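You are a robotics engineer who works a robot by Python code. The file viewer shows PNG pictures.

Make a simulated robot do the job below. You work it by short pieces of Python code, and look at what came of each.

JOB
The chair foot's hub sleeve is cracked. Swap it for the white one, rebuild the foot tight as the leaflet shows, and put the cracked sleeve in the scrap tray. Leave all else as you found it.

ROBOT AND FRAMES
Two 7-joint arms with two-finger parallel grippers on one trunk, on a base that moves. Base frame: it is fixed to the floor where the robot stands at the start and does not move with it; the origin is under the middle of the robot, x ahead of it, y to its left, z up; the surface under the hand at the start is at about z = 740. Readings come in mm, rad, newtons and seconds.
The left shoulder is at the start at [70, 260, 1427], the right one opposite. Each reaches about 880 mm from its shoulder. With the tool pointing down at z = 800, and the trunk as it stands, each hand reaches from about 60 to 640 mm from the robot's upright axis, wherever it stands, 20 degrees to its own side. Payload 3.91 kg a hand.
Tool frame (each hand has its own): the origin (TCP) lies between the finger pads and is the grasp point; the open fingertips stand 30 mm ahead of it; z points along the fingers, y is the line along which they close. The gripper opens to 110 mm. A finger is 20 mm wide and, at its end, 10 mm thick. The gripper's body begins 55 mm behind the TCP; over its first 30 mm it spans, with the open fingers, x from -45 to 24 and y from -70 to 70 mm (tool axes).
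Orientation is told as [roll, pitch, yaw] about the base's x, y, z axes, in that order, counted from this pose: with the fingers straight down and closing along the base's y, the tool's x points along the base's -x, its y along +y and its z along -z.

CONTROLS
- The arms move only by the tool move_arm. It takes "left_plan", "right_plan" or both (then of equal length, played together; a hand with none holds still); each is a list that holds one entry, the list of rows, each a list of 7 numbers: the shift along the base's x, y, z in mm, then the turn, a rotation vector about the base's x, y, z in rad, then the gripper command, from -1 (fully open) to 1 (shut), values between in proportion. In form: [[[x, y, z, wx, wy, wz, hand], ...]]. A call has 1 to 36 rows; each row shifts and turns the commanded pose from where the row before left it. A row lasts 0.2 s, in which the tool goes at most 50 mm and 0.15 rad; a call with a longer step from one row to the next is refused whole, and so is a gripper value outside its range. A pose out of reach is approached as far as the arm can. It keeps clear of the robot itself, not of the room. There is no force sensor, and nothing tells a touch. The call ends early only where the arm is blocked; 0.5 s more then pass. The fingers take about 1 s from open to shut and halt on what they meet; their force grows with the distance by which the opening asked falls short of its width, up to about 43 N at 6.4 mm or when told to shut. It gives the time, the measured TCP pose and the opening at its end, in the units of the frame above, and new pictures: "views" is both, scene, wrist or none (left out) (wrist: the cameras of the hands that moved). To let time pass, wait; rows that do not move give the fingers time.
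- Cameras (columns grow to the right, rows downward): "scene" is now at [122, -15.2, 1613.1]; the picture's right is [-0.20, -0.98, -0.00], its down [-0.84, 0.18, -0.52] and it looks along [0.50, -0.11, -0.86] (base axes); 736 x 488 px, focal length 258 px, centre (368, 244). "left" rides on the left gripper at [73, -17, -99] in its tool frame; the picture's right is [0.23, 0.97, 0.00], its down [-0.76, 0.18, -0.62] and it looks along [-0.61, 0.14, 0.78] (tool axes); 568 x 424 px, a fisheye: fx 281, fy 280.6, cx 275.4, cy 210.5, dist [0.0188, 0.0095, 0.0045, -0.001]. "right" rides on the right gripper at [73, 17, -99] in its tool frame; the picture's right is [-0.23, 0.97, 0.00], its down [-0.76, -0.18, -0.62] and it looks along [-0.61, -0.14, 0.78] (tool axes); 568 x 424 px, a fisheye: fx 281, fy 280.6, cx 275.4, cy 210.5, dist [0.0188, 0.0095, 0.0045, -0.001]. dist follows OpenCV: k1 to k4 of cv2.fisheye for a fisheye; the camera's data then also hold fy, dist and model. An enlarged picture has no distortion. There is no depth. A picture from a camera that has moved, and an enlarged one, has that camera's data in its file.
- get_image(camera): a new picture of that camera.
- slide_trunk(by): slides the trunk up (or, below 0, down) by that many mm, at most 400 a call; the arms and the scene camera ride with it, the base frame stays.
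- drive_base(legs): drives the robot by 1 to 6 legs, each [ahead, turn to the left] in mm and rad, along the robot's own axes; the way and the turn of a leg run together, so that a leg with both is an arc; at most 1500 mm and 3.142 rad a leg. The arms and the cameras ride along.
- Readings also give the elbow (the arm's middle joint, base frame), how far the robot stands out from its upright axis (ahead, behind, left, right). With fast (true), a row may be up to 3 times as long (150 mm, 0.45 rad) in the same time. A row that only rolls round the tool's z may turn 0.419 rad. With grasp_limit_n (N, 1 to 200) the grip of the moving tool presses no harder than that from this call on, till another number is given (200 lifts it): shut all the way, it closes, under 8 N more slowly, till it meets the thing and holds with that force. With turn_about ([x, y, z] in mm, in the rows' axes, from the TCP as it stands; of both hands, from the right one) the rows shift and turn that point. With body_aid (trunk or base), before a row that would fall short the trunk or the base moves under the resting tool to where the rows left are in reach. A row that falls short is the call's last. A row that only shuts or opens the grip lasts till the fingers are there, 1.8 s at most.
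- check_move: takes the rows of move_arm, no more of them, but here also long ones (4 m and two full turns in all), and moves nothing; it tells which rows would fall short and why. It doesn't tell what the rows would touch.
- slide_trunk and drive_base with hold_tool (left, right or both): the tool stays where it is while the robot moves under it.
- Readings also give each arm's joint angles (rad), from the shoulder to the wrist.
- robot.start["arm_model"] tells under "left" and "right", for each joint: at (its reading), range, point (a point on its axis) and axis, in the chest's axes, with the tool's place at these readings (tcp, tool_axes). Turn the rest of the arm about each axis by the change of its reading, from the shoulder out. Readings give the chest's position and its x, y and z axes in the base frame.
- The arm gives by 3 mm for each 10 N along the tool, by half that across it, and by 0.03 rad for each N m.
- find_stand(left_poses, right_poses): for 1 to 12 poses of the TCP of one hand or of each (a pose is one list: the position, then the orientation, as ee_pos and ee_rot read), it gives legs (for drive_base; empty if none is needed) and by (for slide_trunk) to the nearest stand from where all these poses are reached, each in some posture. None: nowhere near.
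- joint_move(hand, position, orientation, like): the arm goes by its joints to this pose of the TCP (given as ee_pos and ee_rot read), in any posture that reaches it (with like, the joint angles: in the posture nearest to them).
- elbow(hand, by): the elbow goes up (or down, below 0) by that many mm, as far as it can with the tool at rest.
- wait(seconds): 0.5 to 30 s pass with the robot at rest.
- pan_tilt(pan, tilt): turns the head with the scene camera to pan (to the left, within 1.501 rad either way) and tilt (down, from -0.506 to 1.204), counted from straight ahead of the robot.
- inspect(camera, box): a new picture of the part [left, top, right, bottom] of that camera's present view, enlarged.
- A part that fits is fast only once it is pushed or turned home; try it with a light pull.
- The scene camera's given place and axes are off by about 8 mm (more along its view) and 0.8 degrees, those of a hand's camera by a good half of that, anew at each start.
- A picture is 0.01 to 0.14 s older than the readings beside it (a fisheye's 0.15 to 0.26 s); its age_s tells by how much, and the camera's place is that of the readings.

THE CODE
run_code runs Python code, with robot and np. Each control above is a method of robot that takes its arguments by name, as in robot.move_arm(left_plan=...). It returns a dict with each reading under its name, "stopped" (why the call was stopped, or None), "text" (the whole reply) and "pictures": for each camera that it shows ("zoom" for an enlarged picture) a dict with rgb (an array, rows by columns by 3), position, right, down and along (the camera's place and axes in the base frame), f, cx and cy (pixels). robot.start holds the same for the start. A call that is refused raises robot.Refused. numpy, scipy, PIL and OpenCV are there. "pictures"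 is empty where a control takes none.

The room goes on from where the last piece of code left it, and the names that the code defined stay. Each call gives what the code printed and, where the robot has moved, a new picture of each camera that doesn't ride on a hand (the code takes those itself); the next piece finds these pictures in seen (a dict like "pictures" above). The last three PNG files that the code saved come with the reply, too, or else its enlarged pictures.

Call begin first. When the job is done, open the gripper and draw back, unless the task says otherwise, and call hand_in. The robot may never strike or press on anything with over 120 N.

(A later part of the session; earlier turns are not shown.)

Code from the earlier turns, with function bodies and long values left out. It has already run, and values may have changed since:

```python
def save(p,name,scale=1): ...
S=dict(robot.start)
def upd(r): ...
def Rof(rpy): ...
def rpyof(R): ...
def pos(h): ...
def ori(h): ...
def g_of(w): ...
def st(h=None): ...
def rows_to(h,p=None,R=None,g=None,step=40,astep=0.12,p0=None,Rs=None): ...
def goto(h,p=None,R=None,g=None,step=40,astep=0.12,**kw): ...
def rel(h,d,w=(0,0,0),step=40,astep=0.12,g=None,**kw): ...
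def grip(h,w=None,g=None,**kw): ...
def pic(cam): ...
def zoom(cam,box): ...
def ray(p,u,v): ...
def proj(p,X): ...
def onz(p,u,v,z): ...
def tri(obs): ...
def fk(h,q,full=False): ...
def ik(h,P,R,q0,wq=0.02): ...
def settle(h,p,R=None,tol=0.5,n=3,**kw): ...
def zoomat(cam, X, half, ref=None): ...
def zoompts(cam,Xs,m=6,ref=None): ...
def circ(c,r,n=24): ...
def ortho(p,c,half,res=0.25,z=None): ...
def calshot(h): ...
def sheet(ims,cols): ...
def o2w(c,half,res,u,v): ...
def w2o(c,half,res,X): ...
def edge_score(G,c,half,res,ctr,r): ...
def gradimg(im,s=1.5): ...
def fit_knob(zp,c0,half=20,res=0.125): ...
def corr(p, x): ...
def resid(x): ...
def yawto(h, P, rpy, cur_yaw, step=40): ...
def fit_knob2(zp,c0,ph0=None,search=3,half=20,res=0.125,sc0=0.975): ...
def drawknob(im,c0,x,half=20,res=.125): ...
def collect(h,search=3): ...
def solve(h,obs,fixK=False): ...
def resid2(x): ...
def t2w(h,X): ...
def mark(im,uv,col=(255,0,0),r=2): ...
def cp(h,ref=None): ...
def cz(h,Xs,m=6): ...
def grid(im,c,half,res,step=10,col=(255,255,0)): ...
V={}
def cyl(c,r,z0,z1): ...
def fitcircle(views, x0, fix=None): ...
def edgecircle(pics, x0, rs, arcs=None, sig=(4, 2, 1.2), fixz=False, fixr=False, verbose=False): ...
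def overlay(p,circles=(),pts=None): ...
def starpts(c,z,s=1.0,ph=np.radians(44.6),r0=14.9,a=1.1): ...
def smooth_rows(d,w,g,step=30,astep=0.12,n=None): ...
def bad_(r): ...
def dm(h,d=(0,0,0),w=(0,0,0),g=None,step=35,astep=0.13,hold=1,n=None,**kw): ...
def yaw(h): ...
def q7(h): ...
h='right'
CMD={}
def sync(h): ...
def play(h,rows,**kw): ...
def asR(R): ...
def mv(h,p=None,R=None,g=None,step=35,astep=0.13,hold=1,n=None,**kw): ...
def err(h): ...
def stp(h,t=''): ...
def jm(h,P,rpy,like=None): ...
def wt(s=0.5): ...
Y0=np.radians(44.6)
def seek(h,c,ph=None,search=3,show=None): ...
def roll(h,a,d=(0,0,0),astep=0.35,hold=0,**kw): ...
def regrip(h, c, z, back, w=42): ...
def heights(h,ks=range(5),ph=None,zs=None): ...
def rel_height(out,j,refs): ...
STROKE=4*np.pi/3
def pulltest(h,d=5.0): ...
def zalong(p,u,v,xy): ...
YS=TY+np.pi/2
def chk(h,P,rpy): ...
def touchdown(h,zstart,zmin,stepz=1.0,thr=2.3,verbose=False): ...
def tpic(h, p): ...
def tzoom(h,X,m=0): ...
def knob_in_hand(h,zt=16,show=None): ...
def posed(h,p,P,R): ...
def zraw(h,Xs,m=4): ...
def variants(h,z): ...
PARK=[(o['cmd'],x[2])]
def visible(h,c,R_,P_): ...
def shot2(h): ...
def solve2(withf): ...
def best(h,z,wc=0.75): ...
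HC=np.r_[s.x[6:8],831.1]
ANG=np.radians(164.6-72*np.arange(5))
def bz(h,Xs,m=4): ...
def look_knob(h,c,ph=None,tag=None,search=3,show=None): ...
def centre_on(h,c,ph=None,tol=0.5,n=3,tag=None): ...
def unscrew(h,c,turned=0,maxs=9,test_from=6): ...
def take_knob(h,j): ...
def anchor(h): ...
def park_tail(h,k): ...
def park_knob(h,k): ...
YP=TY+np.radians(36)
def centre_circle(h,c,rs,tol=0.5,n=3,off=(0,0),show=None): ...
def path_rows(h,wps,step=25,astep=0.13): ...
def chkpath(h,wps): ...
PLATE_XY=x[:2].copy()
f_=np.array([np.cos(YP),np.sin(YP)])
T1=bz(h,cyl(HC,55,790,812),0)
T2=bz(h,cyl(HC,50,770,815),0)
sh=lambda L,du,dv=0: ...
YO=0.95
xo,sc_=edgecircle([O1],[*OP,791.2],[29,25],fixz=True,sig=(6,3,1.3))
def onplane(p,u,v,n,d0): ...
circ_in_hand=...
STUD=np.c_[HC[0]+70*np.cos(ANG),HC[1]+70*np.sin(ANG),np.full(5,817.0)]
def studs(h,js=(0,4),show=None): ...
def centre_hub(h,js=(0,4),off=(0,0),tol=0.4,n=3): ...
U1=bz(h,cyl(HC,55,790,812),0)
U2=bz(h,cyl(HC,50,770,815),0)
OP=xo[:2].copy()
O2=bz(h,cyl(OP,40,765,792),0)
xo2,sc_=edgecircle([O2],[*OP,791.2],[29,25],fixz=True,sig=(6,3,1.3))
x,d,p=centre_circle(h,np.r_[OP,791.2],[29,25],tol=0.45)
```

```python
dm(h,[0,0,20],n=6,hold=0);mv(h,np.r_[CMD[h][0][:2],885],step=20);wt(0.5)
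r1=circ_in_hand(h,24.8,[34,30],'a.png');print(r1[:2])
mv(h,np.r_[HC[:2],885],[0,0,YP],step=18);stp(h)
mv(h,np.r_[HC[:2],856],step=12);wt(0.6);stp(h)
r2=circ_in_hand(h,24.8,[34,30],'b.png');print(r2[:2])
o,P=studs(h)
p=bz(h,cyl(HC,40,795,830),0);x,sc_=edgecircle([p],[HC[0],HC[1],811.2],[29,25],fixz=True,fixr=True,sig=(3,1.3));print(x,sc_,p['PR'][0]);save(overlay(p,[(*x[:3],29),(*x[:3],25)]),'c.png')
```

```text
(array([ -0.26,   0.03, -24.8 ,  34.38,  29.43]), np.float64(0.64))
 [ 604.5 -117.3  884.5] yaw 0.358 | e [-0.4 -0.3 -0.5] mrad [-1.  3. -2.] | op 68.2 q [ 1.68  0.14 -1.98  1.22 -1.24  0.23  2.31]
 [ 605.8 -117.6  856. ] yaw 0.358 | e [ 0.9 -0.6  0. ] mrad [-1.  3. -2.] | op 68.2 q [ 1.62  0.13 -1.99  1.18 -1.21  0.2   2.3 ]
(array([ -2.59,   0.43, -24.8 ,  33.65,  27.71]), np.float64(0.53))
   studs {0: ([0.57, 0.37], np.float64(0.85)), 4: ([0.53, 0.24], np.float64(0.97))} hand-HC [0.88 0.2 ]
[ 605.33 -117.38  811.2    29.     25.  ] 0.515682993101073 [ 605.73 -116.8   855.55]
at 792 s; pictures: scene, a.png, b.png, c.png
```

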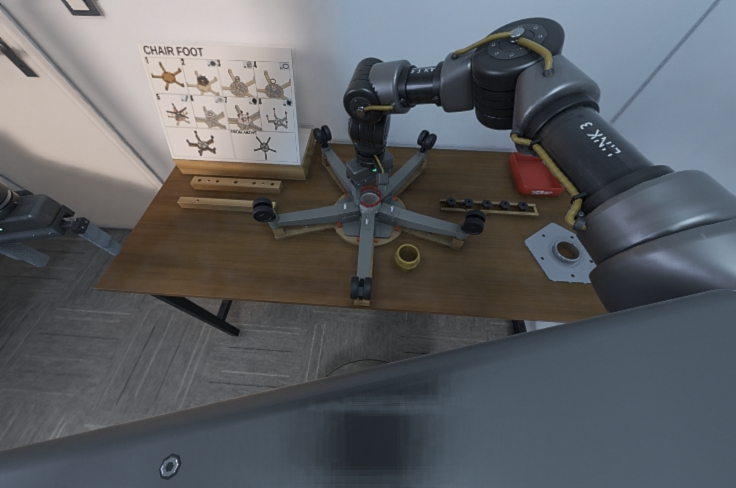

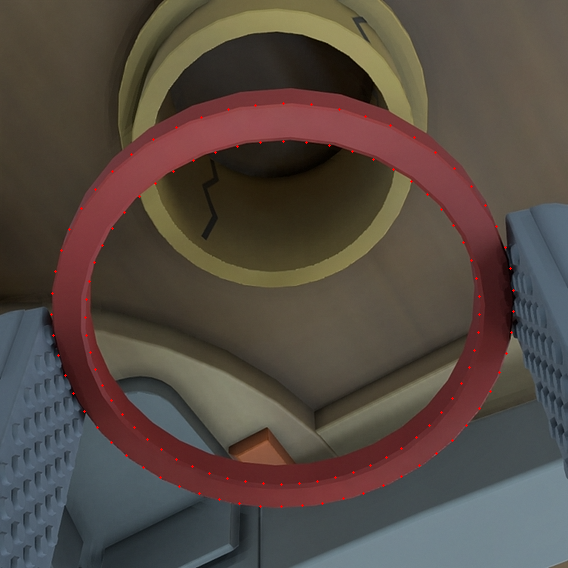

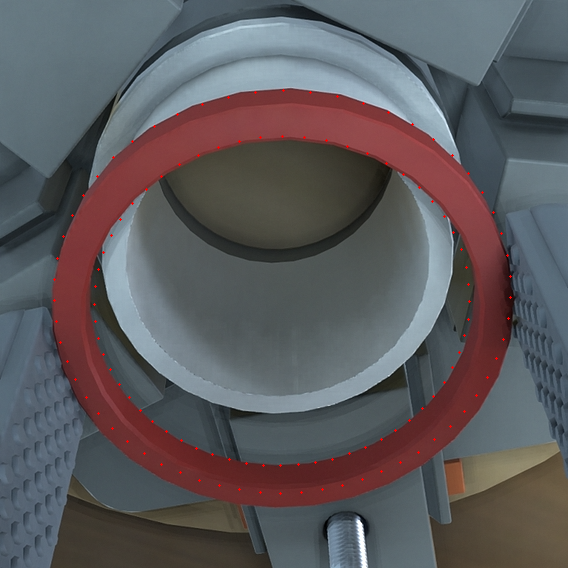

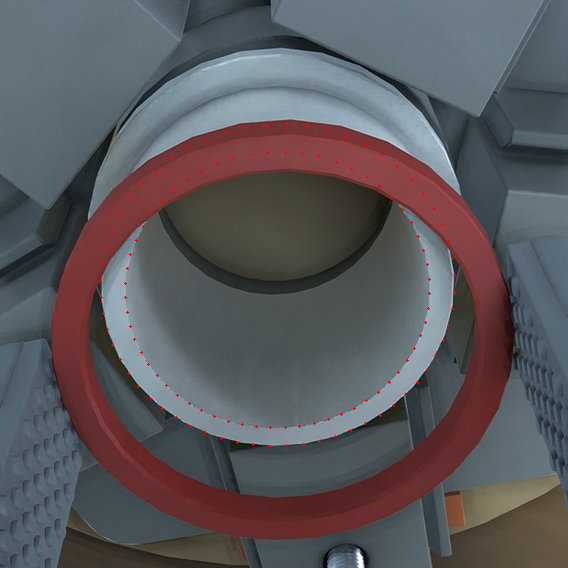

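```python
dm(h,[-0.15,-0.45,-9],n=3);wt(0.5);stp(h)
p=bz(h,cyl(HC,40,795,830),0);x,sc_=edgecircle([p],[HC[0],HC[1],811.2],[29,25],fixz=True,fixr=True,sig=(3,1.3));print(x,sc_,x[:2]-p['PR'][0][:2])
while CMD[h][0][2]>830.6:
    dm(h,[0,0,-1.5],n=1,hold=0);stp(h)
    if err(h)[0][2]>2.8: break
wt(0.5);save(tzoom(h,cyl([0,0],42,-35,-12)),'a.png');save(zoom('scene',[335,170,405,235]),'b.png')
```

```text
[ 605.8 -117.1  846.6] yaw 0.358 | e [ 1.1  0.3 -0.4] mrad [-1.  3. -2.] | op 68.2 q [ 1.61  0.12 -1.99  1.17 -1.2   0.19  2.29]
[ 604.99 -117.51  811.2    29.     25.  ] 0.5344904438165317 [-0.45 -0.4 ]
 [ 604.9 -118.4  844.9] yaw 0.358 | e [ 0.2 -1.  -0.6] mrad [-1.  3. -2.] | op 68.2 q [ 1.6   0.12 -1.99  1.17 -1.2   0.19  2.29]
 [ 605.8 -116.3  841.9] yaw 0.358 | e [ 1.1  1.1 -2.1] mrad [-1.  3. -2.] | op 68.2 q [ 1.6   0.12 -2.    1.16 -1.19  0.19  2.29]
 [ 605.4 -118.5  841.8] yaw 0.358 | e [ 0.7 -1.1 -0.7] mrad [-1.  3. -2.] | op 68.2 q [ 1.6   0.12 -2.    1.16 -1.19  0.19  2.28]
 [ 603.5 -116.8  840.2] yaw 0.358 | e [-1.2  0.6 -0.8] mrad [-1.  3. -2.] | op 68.2 q [ 1.6   0.12 -2.    1.17 -1.19  0.18  2.29]
 [ 604.8 -117.3  839.8] yaw 0.358 | e [0.1 0.1 0.3] mrad [-1.  3. -2.] | op 68.2 q [ 1.59  0.12 -2.    1.16 -1.19  0.18  2.28]
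 [ 605.3 -117.4  836.4] yaw 0.358 | e [ 0.6  0.  -1.6] mrad [-1.  3. -2.] | op 68.2 q [ 1.59  0.12 -2.    1.16 -1.19  0.18  2.28]
 [ 604.4 -117.   836.2] yaw 0.358 | e [-0.3  0.4 -0.3] mrad [-1.  3. -2.] | op 68.2 q [ 1.59  0.12 -2.    1.16 -1.19  0.18  2.29]
 [ 604.7 -116.7  835.6] yaw 0.358 | e [0.  0.7 0.6] mrad [-1.  3. -2.] | op 68.2 q [ 1.58  0.12 -2.    1.16 -1.18  0.18  2.28]
 [ 605.1 -118.1  834.3] yaw 0.358 | e [ 0.4 -0.7  0.8] mrad [-1.  3. -2.] | op 68.2 q [ 1.58  0.12 -2.    1.16 -1.18  0.18  2.28]
 [ 605.  -117.7  831.1] yaw 0.358 | e [ 0.3 -0.3 -0.9] mrad [-1.  3. -2.] | op 68.2 q [ 1.58  0.12 -2.    1.15 -1.18  0.18  2.28]
 [ 605.  -117.6  831.4] yaw 0.358 | e [ 0.3 -0.2  0.9] mrad [-1.  3. -2.] | op 68.2 q [ 1.57  0.12 -2.    1.15 -1.18  0.18  2.28]
at 799 s; pictures: scene, a.png, b.png
```

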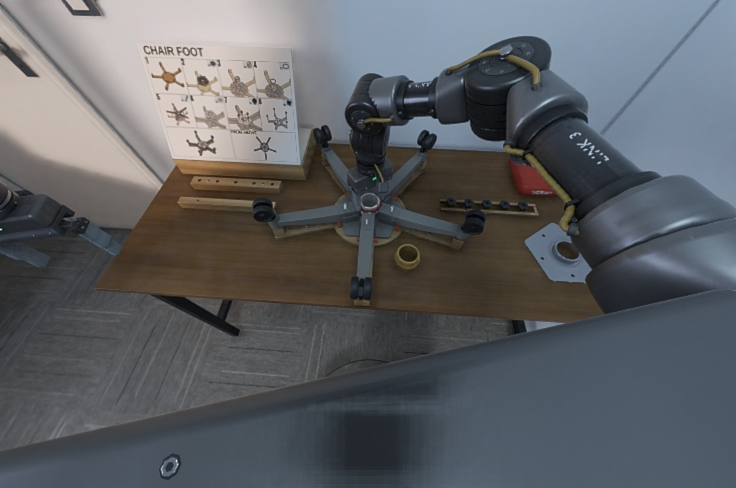

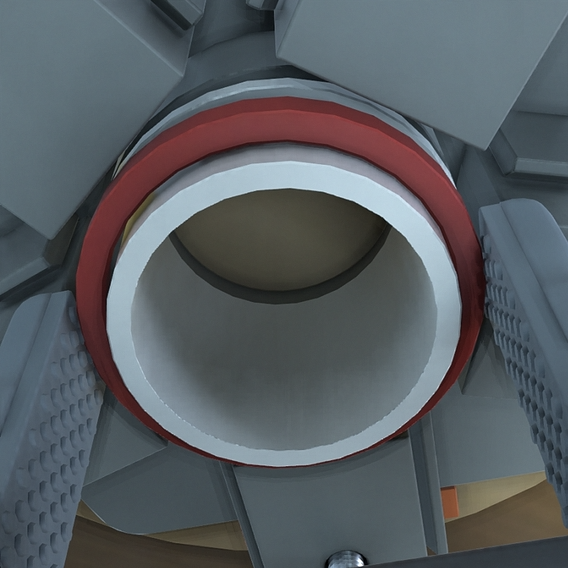

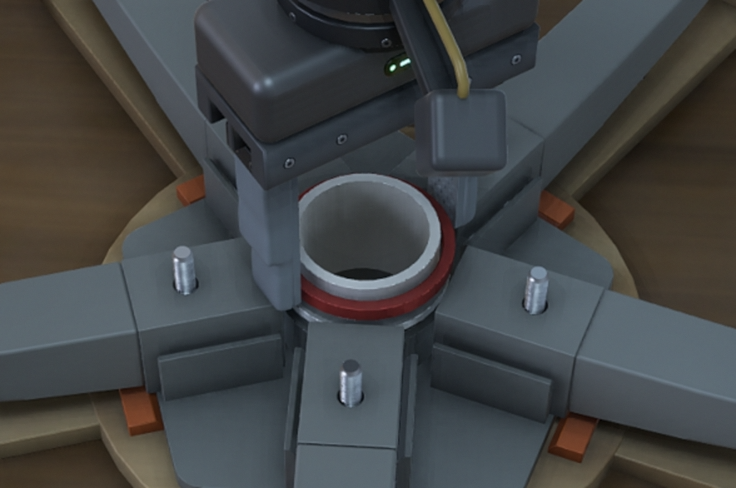

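```python
dm(h,[0,0,-0.8],n=1,hold=1);stp(h)
grip(h,80);wt(0.6);save(zoom('scene',[335,170,405,235]),'b.png')
dm(h,[0,0,45],step=20);grip(h,110,grasp_limit_n=200)
mv(h,np.r_[HC[:2]+35*f_,875],[0,0,YP]);wt(0.6)
U1=bz(h,cyl(HC,55,790,812),0)
mv(h,[520,-150,880],[0,-0.45,YP]);wt(0.6)
U2=bz(h,cyl(HC,50,770,815),0)
print('white top',edgecircle([U1,U2],[HC[0],HC[1],811],[29,25]))
save(sheet([T1['rgb'],T2['rgb'],U1['rgb'],U2['rgb']],2),'a.png')
```

```text
[ 604.4 -117.   829.5] yaw 0.358 | e [-0.3  0.4 -0.2] mrad [-0.  1. -2.] | op 68.2 q [ 1.57  0.12 -2.    1.15 -1.18  0.18  2.28]
white top (array([ 604.16, -117.55,  811.92,   28.89,   24.79]), np.float64(0.8855854795305006))
at 807 s; pictures: scene, b.png, a.png
```

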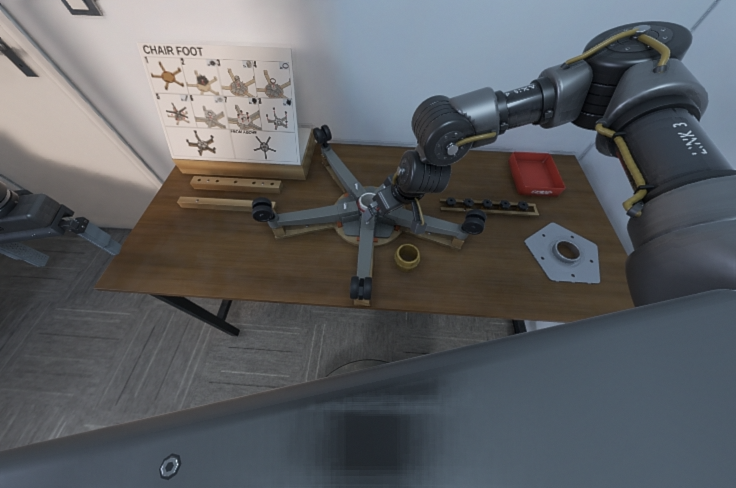

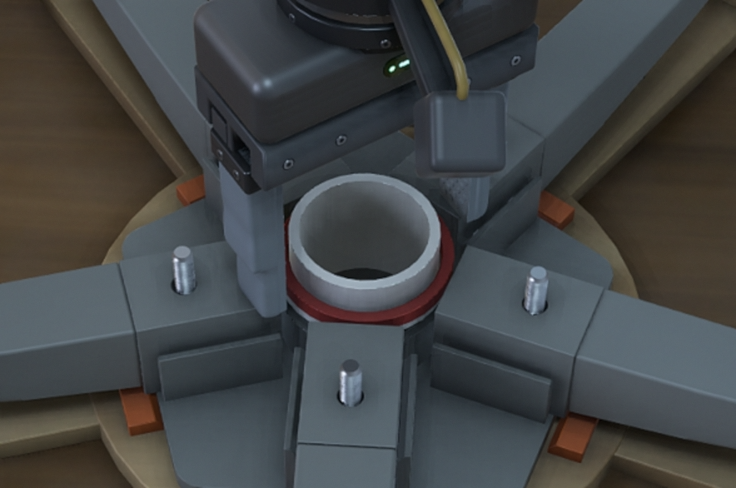

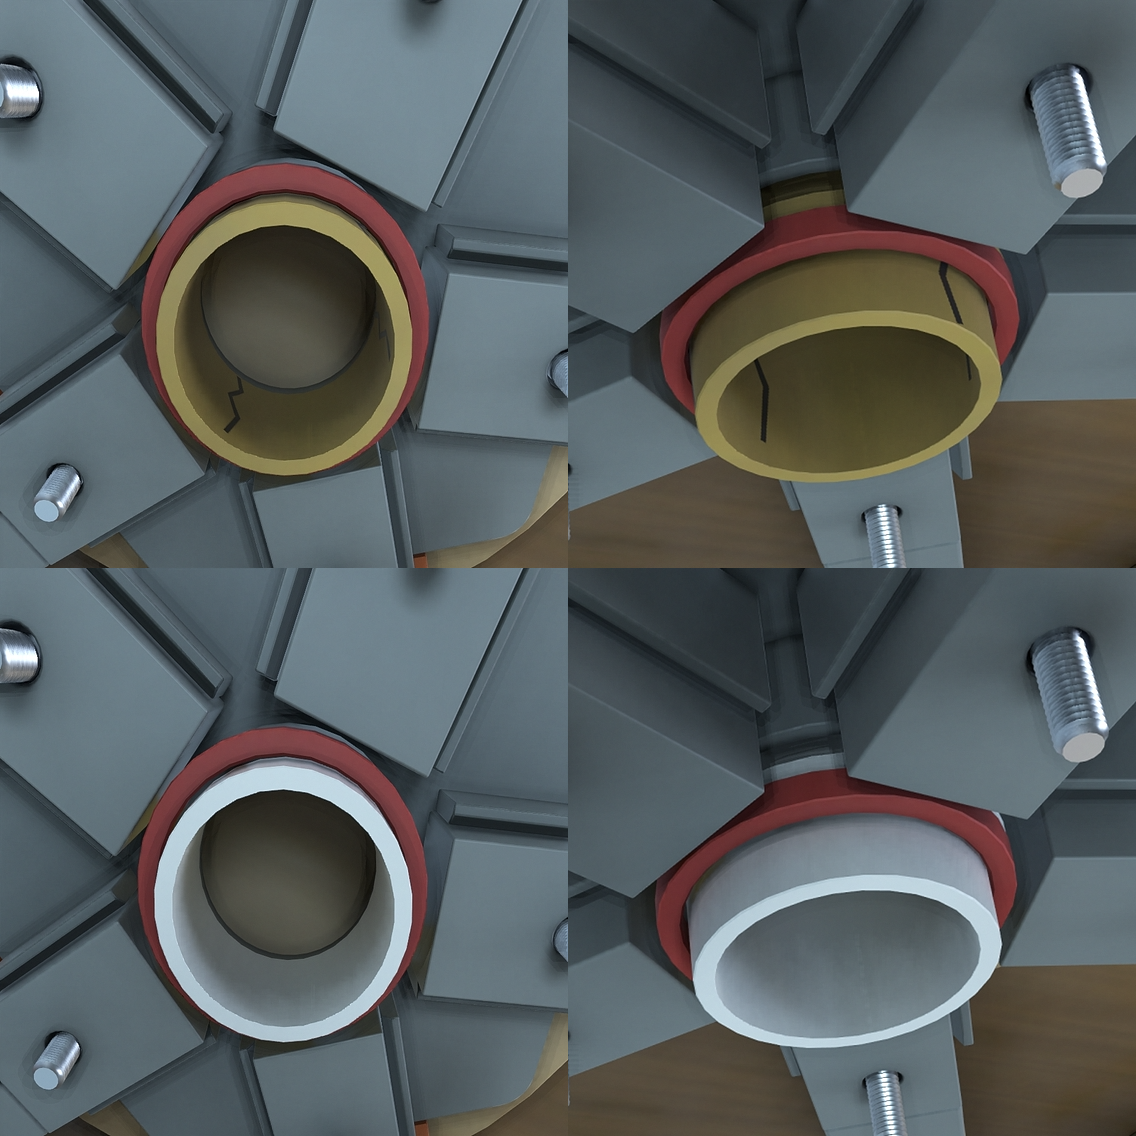

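```python
mv(h,[560,-135,945],[0,0,YP],g=g_of(84),hold=0)
mv(h,[520,-560,940],[0,0,YP],hold=0);mv(h,np.r_[PLATE_XY,850],[0,0,YP]);anchor(h)
mv(h,np.r_[PLATE_XY,775.8],step=15);stp(h)
x,d,p=centre_circle(h,np.r_[PLATE_XY,758.5],[33,30],tol=0.45)
def holes_in_hand(h,zt,js=(0,4,1),show=None):
    o={};ims=[]
    for j in js:
        a=ANG[j]-YP;c=np.array([70*np.cos(a),70*np.sin(a),-zt])
        p=tzoom(h,cyl(c,10,-zt-4,-zt+1))
        x,sc_=edgecircle([p],c,[5.0],fixz=True,fixr=True,sig=(10,5,2))
        o[j]=(x[:2],x[:2]-c[:2],sc_);ims.append(overlay(p,[tuple(x)]))
    if show: save(sheet(ims,len(ims)),show)
    print({j:(v[1].round(2).tolist(),round(v[2],2)) for j,v in o.items()});return o
if np.linalg.norm(d)<1.0:
    grip(h,g=1.0,grasp_limit_n=200);stp(h,'closed')
    dm(h,[0,0,25],n=6);wt(0.6);stp(h)
    bx=circ_in_hand(h,17.3,[33,30],'a.png');print(bx[:2])
    ho=holes_in_hand(h,33.0,show='b.png')
```

```text
[ 364.4 -631.   774.6] yaw 0.359 | e [ 0.  -0.5 -1.2] mrad [ 1.  4. -1.] | op 84.0 q [ 1.69  1.37 -2.3   1.54 -0.97  0.04  1.39]
   circle [ 364.3  -629.38  758.5    32.8    29.74] rel [0.17 1.15] sc 0.81
   circle [ 364.52 -629.87  758.5    32.87   29.78] rel [-0.3  -0.73] sc 0.83
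   circle [ 364.79 -629.93  758.5    32.85   29.78] rel [0.45 0.45] sc 0.81
closed [ 363.9 -630.   775.3] yaw 0.359 | e [-0.4 -0.1 -0.5] mrad [-1.  3. -1.] | op 65.5 q [ 1.72  1.38 -2.3   1.56 -0.99  0.04  1.39]
 [ 364.2 -631.3  800.9] yaw 0.359 | e [-0.1 -1.4  0.1] mrad [-0.  1. -1.] | op 65.5 q [ 1.83  1.42 -2.27  1.6  -1.13  0.03  1.38]
(array([  0.49,  -0.14, -17.3 ,  33.09,  29.93]), np.float64(0.83))
{0: ([0.08, 0.04], np.float64(1.0)), 4: ([0.21, -0.29], np.float64(1.0)), 1: ([0.59, 0.46], np.float64(0.78))}
at 825 s; pictures: scene, a.png, b.png
```

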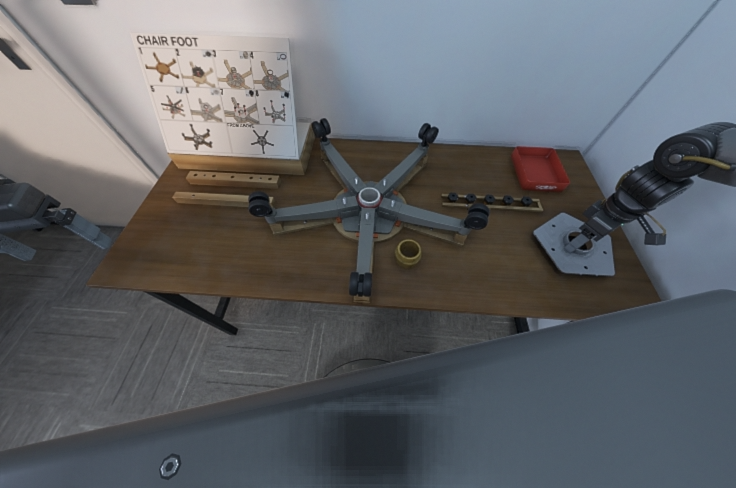

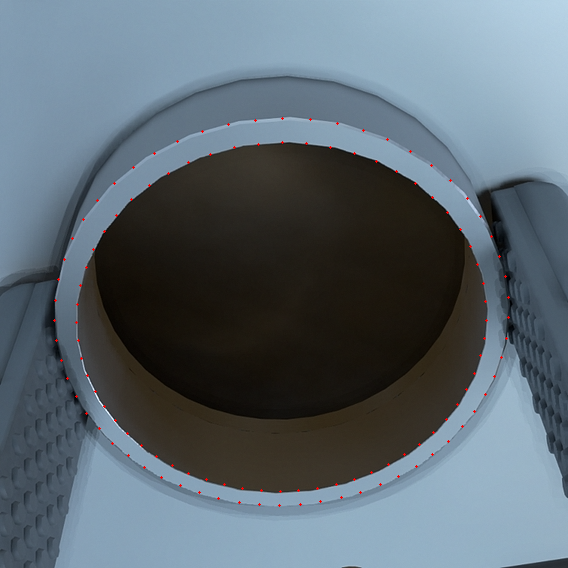

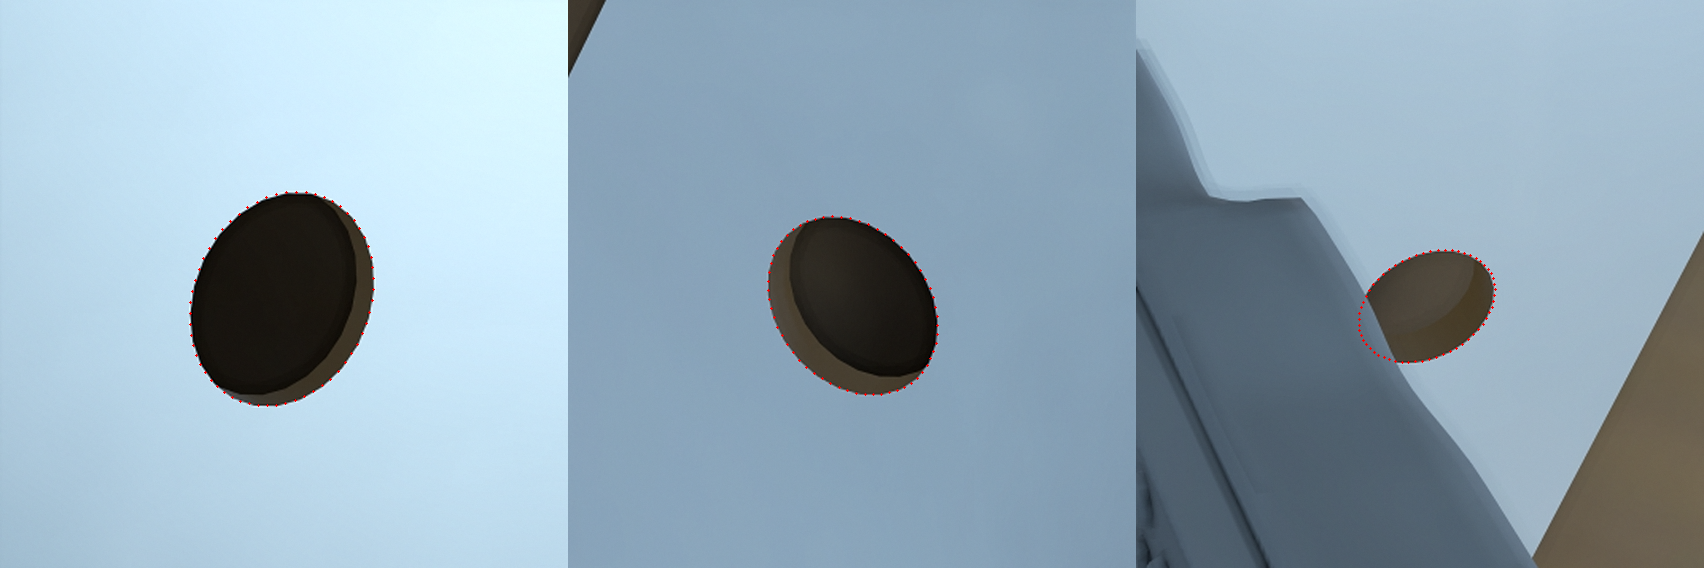

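```python
mv(h,np.r_[CMD[h][0][:2],860],step=25,hold=0)
mv(h,[520,-560,945],[0,0,YP],step=25,hold=0);stp(h)
mv(h,np.r_[HC[:2],945],[0,0,YP],step=25);anchor(h);stp(h)
mv(h,np.r_[HC[:2],856.5],step=12);wt(0.6);stp(h)
ho=holes_in_hand(h,32.5,js=(0,4))
o,P=studs(h,show='a.png')
save(bz(h,cyl(HC,90,800,840),0),'b.png')
```

```text
[ 519.4 -560.9  944.3] yaw 0.359 | e [-0.6 -0.9 -0.7] mrad [-1.  3. -1.] | op 65.5 q [ 1.97  1.   -2.18  1.32 -1.36  0.27  1.5 ]
 [ 604.8 -117.2  944.5] yaw 0.359 | e [-0.1 -0.2 -0.5] mrad [-1.  3. -1.] | op 65.5 q [ 1.84  0.14 -2.    1.28 -1.27  0.37  2.35]
 [ 604.9 -117.3  856.3] yaw 0.359 | e [ 0.  -0.3 -0.2] mrad [-0.  1. -1.] | op 65.5 q [ 1.68  0.13 -2.03  1.23 -1.18  0.25  2.34]
{0: ([0.01, -0.05], np.float64(0.98)), 4: ([0.14, -0.11], np.float64(0.98))}
   studs {0: ([0.76, 0.28], np.float64(0.96)), 4: ([0.78, 0.06], np.float64(0.79))} hand-HC [0.27 0.04]
at 840 s; pictures: scene, a.png, b.png
```

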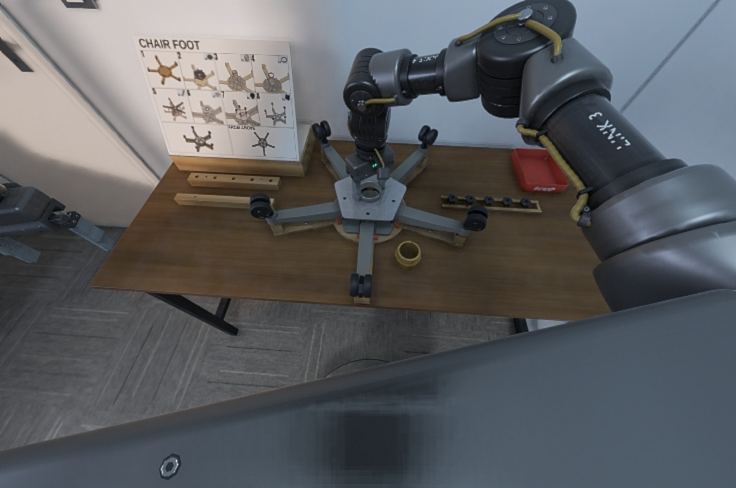

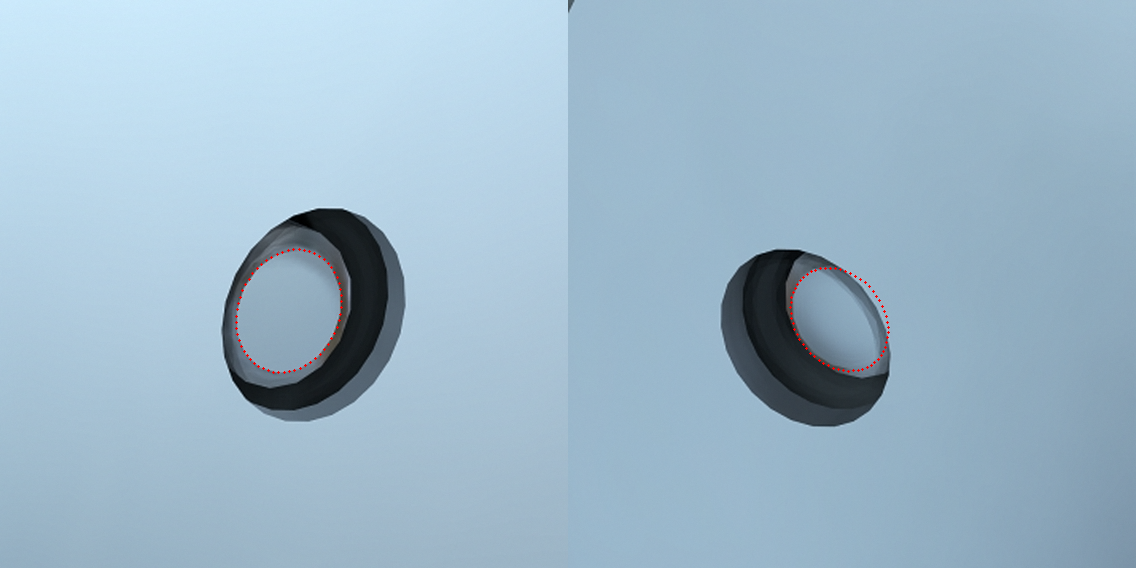

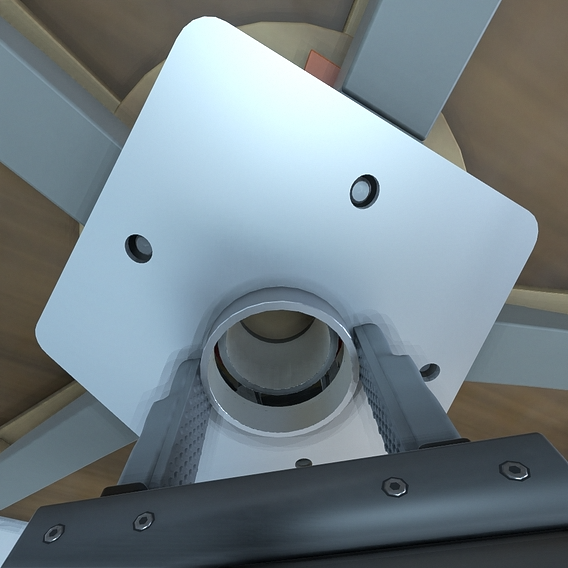

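```python
dm(h,[0.35,0.1,0],n=1,hold=0)
while CMD[h][0][2]>829:
    dm(h,[0,0,-1.5],n=1,hold=0);stp(h)
    if err(h)[0][2]>3.0: break
wt(0.5);save(bz(h,cyl(HC,90,800,820),0),'a.png');save(zoom('scene',[325,160,415,245]),'b.png')
```

```text
[ 604.8 -118.2  855.5] yaw 0.359 | e [-0.4 -1.3  0.5] mrad [-1.  3. -1.] | op 65.5 q [ 1.67  0.12 -2.04  1.22 -1.18  0.25  2.33]
 [ 605.  -117.   852.9] yaw 0.359 | e [-0.2 -0.1 -0.6] mrad [-1.  3. -1.] | op 65.5 q [ 1.66  0.12 -2.04  1.21 -1.17  0.24  2.33]
 [ 605.9 -118.7  850.9] yaw 0.359 | e [ 0.7 -1.8 -1.1] mrad [-1.  3. -1.] | op 65.5 q [ 1.66  0.12 -2.04  1.21 -1.17  0.24  2.33]
 [ 604.4 -116.4  850.4] yaw 0.359 | e [-0.8  0.5 -0.1] mrad [-1.  3. -1.] | op 65.5 q [ 1.66  0.12 -2.04  1.21 -1.16  0.24  2.33]
 [ 605.8 -117.2  849.5] yaw 0.359 | e [ 0.6 -0.3  0.5] mrad [-1.  3. -1.] | op 65.5 q [ 1.65  0.12 -2.04  1.21 -1.16  0.24  2.33]
 [ 605.3 -116.6  847.6] yaw 0.359 | e [0.1 0.3 0.1] mrad [-1.  3. -1.] | op 65.5 q [ 1.65  0.12 -2.04  1.21 -1.16  0.24  2.33]
 [ 605.  -117.7  846.3] yaw 0.359 | e [-0.2 -0.8  0.3] mrad [-1.  3. -1.] | op 65.5 q [ 1.65  0.12 -2.04  1.2  -1.16  0.23  2.33]
 [ 606.3 -116.9  844.9] yaw 0.359 | e [ 1.1 -0.   0.4] mrad [-1.  3. -1.] | op 65.5 q [ 1.64  0.12 -2.05  1.2  -1.16  0.23  2.33]
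 [ 604.7 -118.1  843.2] yaw 0.359 | e [-0.5 -1.2  0.2] mrad [-1.  3. -1.] | op 65.5 q [ 1.64  0.12 -2.05  1.2  -1.16  0.23  2.32]
 [ 605.1 -117.1  841.8] yaw 0.359 | e [-0.1 -0.2  0.3] mrad [-1.  3. -1.] | op 65.5 q [ 1.64  0.12 -2.05  1.19 -1.16  0.23  2.32]
 [ 604.2 -116.4  840.2] yaw 0.359 | e [-1.   0.5  0.2] mrad [-1.  3. -1.] | op 65.5 q [ 1.64  0.12 -2.05  1.2  -1.15  0.23  2.32]
 [ 605.2 -116.6  838.8] yaw 0.359 | e [0.  0.3 0.3] mrad [-1.  3. -1.] | op 65.5 q [ 1.63  0.11 -2.05  1.19 -1.15  0.23  2.32]
 [ 605.9 -116.8  837. ] yaw 0.359 | e [0.7 0.1 0. ] mrad [-1.  3. -1.] | op 65.5 q [ 1.63  0.11 -2.05  1.19 -1.15  0.23  2.32]
 [ 605.7 -116.6  836.5] yaw 0.359 | e [0.5 0.3 1. ] mrad [-1.  3. -1.] | op 65.5 q [ 1.62  0.11 -2.05  1.18 -1.15  0.22  2.32]
 [ 605.5 -116.9  836.5] yaw 0.359 | e [ 0.3 -0.   2.5] mrad [-1.  3. -1.] | op 65.5 q [ 1.62  0.11 -2.05  1.18 -1.15  0.22  2.32]
 [ 605.5 -116.7  836.5] yaw 0.359 | e [0.3 0.2 4. ] mrad [-1.  3. -1.] | op 65.5 q [ 1.62  0.11 -2.05  1.18 -1.15  0.22  2.32]
at 849 s; pictures: scene, a.png, b.png
```

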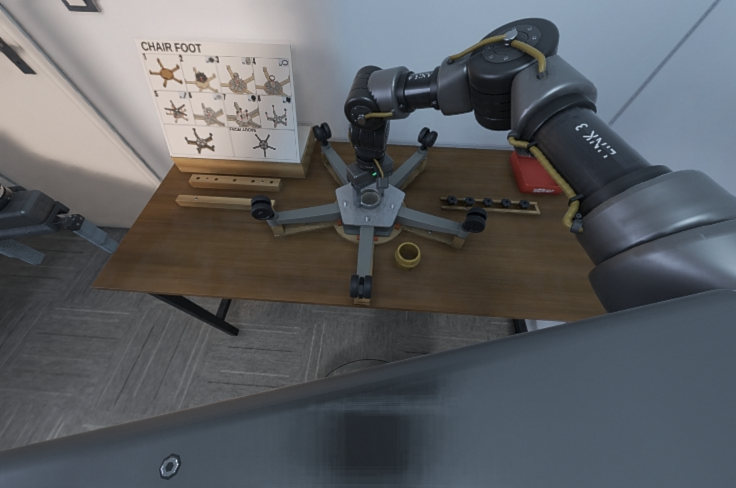

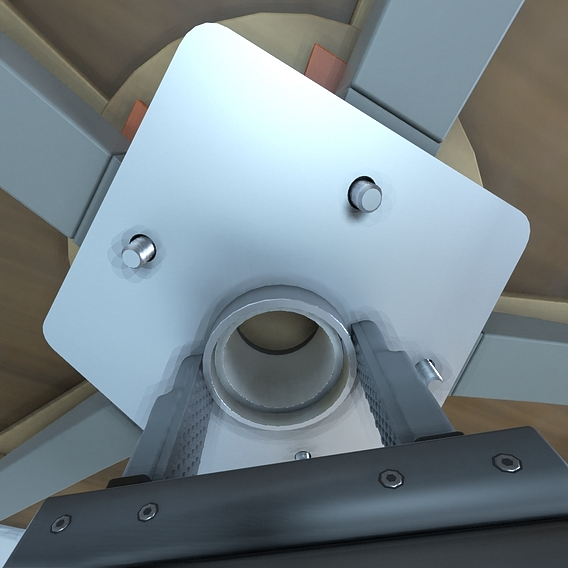

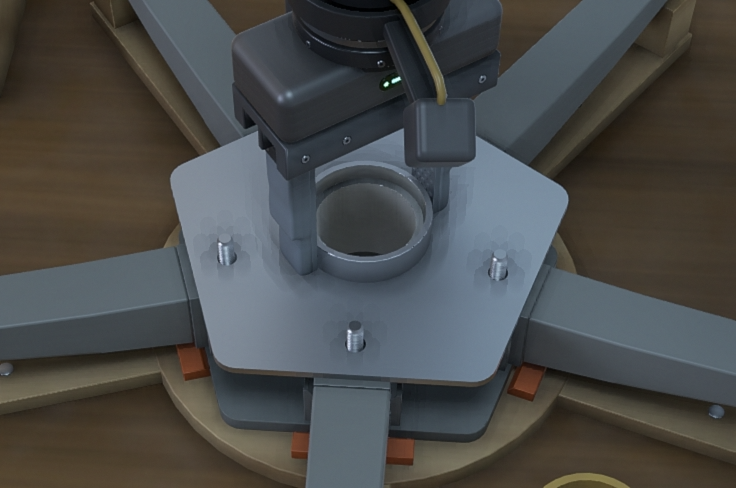

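```python
dm(h,[0,0,3.8],n=1,hold=0);grip(h,84);stp(h)
dm(h,[0,0,45],step=20);grip(h,110)
mv(h,[490,-162,885],[0,-0.5,0.37]);wt(0.6)
E1=bz(h,cyl([604,-117],100,750,840),0)
xb,sc_=edgecircle([bz(h,cyl(HC,40,800,822),0)],[HC[0],HC[1],818.4],[33,30],fixz=True,sig=(4,2,1.2));print(xb,sc_)
o,P=studs(h,js=(0,1,2,3,4))
save(sheet([V['c_h']['rgb'],E1['rgb']],2),'a.png')
def pick_knob(h,k):
    c=np.r_[PARK[k][0],768.4]
    mv(h,np.r_[c[:2],935],[0,0,YS],g=g_of(42));anchor(h)
    mv(h,np.r_[c[:2],810],hold=0);mv(h,np.r_[c[:2],784.4],n=4)
    x=centre_on(h,c,np.radians(14.4),tol=0.4,tag='slot%d'%k)
    if x is None: return None
    grip(h,g=1.0);stp(h,'closed')
    dm(h,[0,0,30],n=4,hold=0);mv(h,np.r_[CMD[h][0][:2],935]);wt(0.5)
    x,sc_,zp=knob_in_hand(h,show='b.png');print('in hand',x,sc_)
    return x if sc_>0.08 and 28<S[h+'_opening']<33 else None
mv(h,[540,-200,940],[0,0,0.6],hold=0)
print(PARK)
xk=pick_knob(h,4)
```

```text
[ 604.5 -117.   837.2] yaw 0.359 | e [-0.7 -0.1  0.9] mrad [-1.  3. -1.] | op 84.3 q [ 1.63  0.11 -2.05  1.18 -1.15  0.23  2.32]
[ 605.82 -117.65  818.4    31.77   31.77] 0.4878910845193526
   studs {0: ([1.46, 0.1], np.float64(0.79)), 1: ([1.9, 0.11], np.float64(0.84)), 2: ([-2.98, -1.71], np.float64(0.74)), 3: ([-3.04, -0.72], np.float64(0.72)), 4: ([-2.46, -0.46], np.float64(0.61))} hand-HC [-114.39  -44.75]
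[(array([ 534.18, -584.35]), np.float64(0.2549047602375826)), (array([ 549.09, -533.12]), np.float64(0.2373893131928375)), (array([ 563.09, -480.58]), np.float64(0.240815499573024)), (array([ 577.33, -426.6 ]), np.float64(0.2537410709432006)), (array([ 592.48, -373.89]), np.float64(0.25607965892531753))]
   centre slot4 [-1.2 -1.4] ph 14.8 s 0.966 sc 0.118
   centre slot4 [0.3 1.1] ph 14.5 s 0.974 sc 0.118
   centre slot4 [0.3 1.1] ph 14.6 s 0.973 sc 0.118
closed [ 593.  -373.3  783.6] yaw 1.302 | e [ 1.2  0.4 -0.8] mrad [ 2.  1. -1.] | op 30.3 q [ 1.58  0.59 -2.17  1.24 -1.    0.19  0.97]
in hand [ 0.26  0.12 -0.    0.98] 0.119
at 870 s; pictures: scene, a.png, b.png
```

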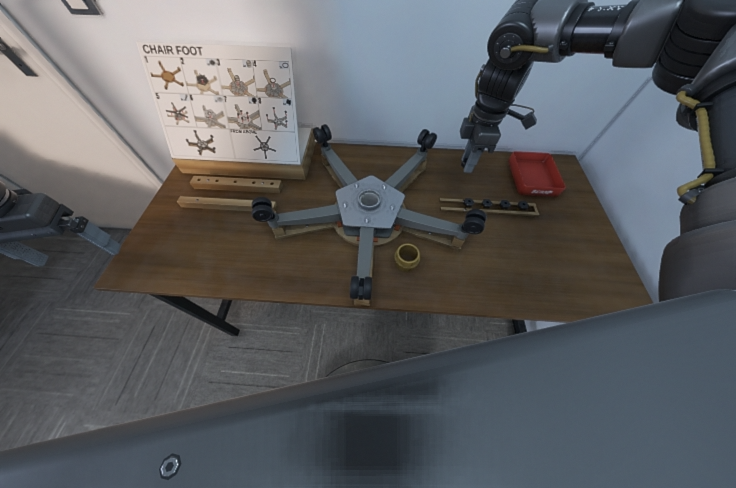

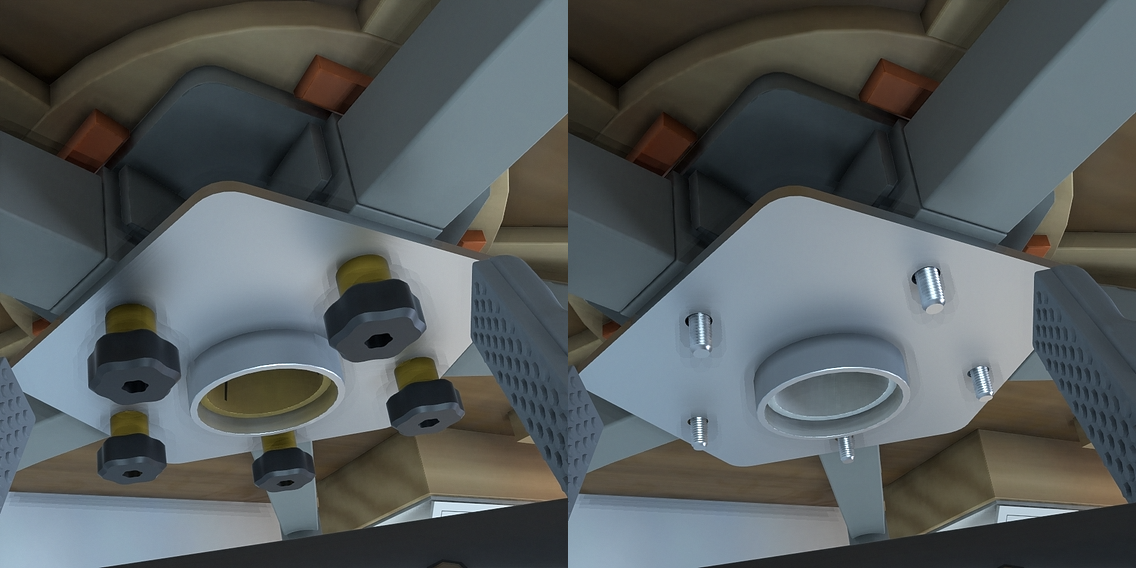

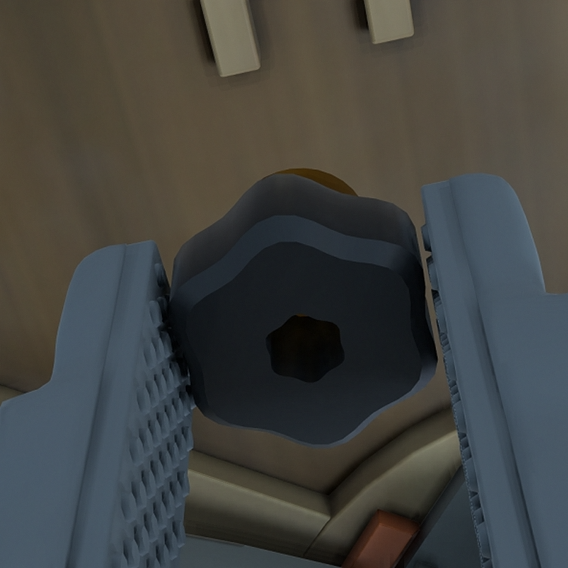

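```python
YE=Y0+STROKE
def over_stud(h,j,xk):
    mv(h,np.r_[STUD[j][:2],935],[0,0,YS],hold=0);roll(h,YE-YS);mv(h,np.r_[STUD[j][:2],935],[0,0,YE],n=1,hold=0);anchor(h)
    Rz=np.array([[np.cos(YE),-np.sin(YE)],[np.sin(YE),np.cos(YE)]]);off=Rz@np.array([xk[0],0.0])
    mv(h,np.r_[STUD[j][:2]-off,896],step=12)
    for i in range(3):
        wt(0.5);o,P=studs(h,(j,),show='a.png')
        d=STUD[j][:2]+o[j][0]-off-P[:2];print('   need',d.round(2))
        if o[j][1]<0.7 or np.linalg.norm(d)>3: return False
        if np.linalg.norm(d)<0.45: break
        if i<2: dm(h,np.r_[d*0.7,0],n=1,hold=0)
    return True
def seat(h,verbose=True):
    mv(h,np.r_[CMD[h][0][:2],864],step=8)
    while CMD[h][0][2]>848:
        dm(h,[0,0,-1.5],n=1,hold=0)
        if verbose: stp(h)
        if err(h)[0][2]>2.8: break
    return pos(h)[2]
if over_stud(h,0,xk):
    print(seat(h));wt(0.5);print(knob_in_hand(h,show='b.png')[:2])
```

```text
studs {0: ([0.33, -0.02], np.float64(0.76))} hand-HC [-67.02  19.21]
   need [-0.2  -0.39]
 [538.  -98.8 863.6] yaw -1.317 | e [ 0.7 -0.6  1.1] mrad [-1.  2. -1.] | op 30.3 q [ 1.79  0.11 -2.21  1.59 -0.95  0.21 -1.93]
 [536.7 -98.  860.9] yaw -1.317 | e [-0.6  0.2 -0.1] mrad [-1.  2. -1.] | op 30.3 q [ 1.79  0.11 -2.21  1.58 -0.95  0.21 -1.93]
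 [538.  -98.4 859.5] yaw -1.317 | e [ 0.7 -0.2 -0. ] mrad [-1.  2. -1.] | op 30.3 q [ 1.78  0.11 -2.21  1.58 -0.95  0.21 -1.93]
 [538.1 -97.4 858. ] yaw -1.317 | e [ 0.8  0.8 -0. ] mrad [-1.  2. -1.] | op 30.3 q [ 1.78  0.11 -2.22  1.58 -0.95  0.2  -1.93]
 [538.1 -97.9 856.3] yaw -1.317 | e [ 0.8  0.3 -0.2] mrad [-1.  2. -1.] | op 30.3 q [ 1.78  0.11 -2.22  1.58 -0.95  0.2  -1.93]
 [538.1 -97.8 856.3] yaw -1.317 | e [0.8 0.4 1.3] mrad [-1.  2. -1.] | op 30.3 q [ 1.78  0.11 -2.22  1.58 -0.95  0.2  -1.93]
 [538.  -97.5 853.2] yaw -1.317 | e [ 0.7  0.7 -0.3] mrad [-1.  2. -1.] | op 30.3 q [ 1.77  0.11 -2.22  1.58 -0.95  0.2  -1.93]
 [538.3 -99.3 852.1] yaw -1.317 | e [ 1.  -1.1  0.1] mrad [-3. -1. -1.] | op 30.3 q [ 1.77  0.11 -2.22  1.57 -0.95  0.19 -1.93]
 [538.3 -99.2 852.1] yaw -1.317 | e [ 1.  -1.   1.6] mrad [-3. -1. -1.] | op 30.3 q [ 1.77  0.11 -2.22  1.57 -0.95  0.2  -1.93]
 [538.3 -99.2 852.1] yaw -1.317 | e [ 1.  -1.   3.1] mrad [-3.  1. -1.] | op 30.3 q [ 1.77  0.11 -2.22  1.57 -0.95  0.2  -1.94]
852.1
(array([ 0.22,  0.03, -0.  ,  0.98]), np.float64(0.109))
at 887 s; pictures: scene, a.png, b.png
```

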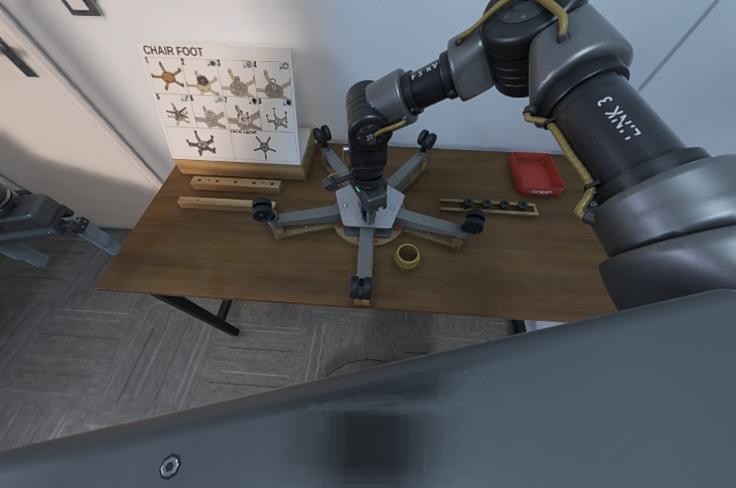

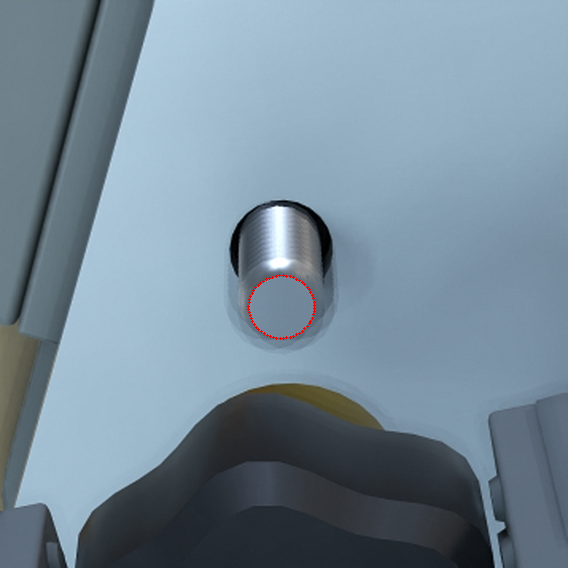

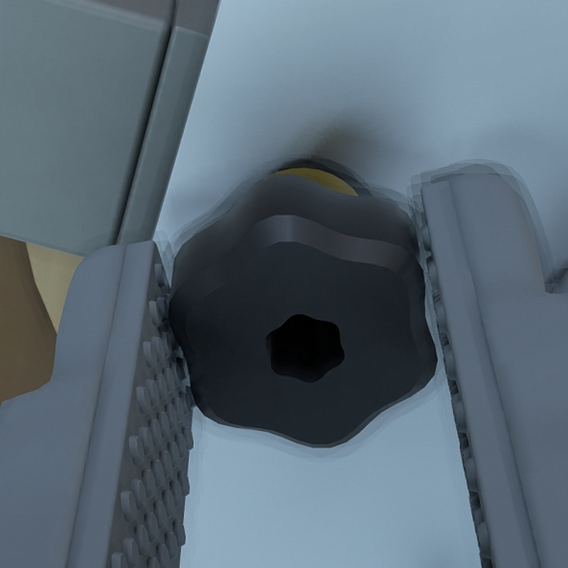

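```python
dm(h,[0,0,1.0],n=1,hold=0)
for k in range(4):
    roll(h,-np.pi/3,[0,0,-0.2],astep=0.3,hold=0);stp(h)
zb=pos(h)[2];up=pulltest(h,4.5);print('pull',up);stp(h)
mv(h,np.r_[CMD[h][0][:2],zb],n=1);stp(h)
wt(0.5);print(knob_in_hand(h,show='b.png')[:2])
```

```text
[538.5 -99.2 851.9] yaw -2.362 | e [ 1.2 -1.   2.1] mrad [-4. -1.  1.] | op 30.3 q [ 1.68  0.16 -2.04  1.54 -1.13  0.12 -0.97]
 [538.5 -99.5 851.7] yaw 2.877 | e [ 1.2 -1.3  2.1] mrad [-4.  2.  4.] | op 30.3 q [ 1.63  0.18 -1.95  1.52 -1.21  0.08  0.04]
 [536.2 -97.2 852.2] yaw 1.823 | e [-1.1  1.   2.8] mrad [ 0.  0. -3.] | op 30.3 q [ 1.61  0.19 -1.92  1.52 -1.24  0.06  1.08]
 [536.1 -97.2 852. ] yaw 0.777 | e [-1.2  1.   2.8] mrad [ 0.  1. -1.] | op 30.3 q [ 1.62  0.18 -1.95  1.52 -1.2   0.07  2.13]
pull 0.8999999999999773
 [537.4 -98.5 852.9] yaw 0.782 | e [ 0.1 -0.3 -3.6] mrad [3. 6. 4.] | op 30.3 q [ 1.63  0.19 -1.95  1.53 -1.21  0.07  2.14]
 [538.3 -99.3 852.2] yaw 0.780 | e [ 1.  -1.1  0.2] mrad [ 3. -0.  2.] | op 30.3 q [ 1.62  0.18 -1.95  1.52 -1.21  0.07  2.14]
(array([ 0.23,  0.03, -0.01,  0.98]), np.float64(0.105))
at 896 s; pictures: scene, b.png
```

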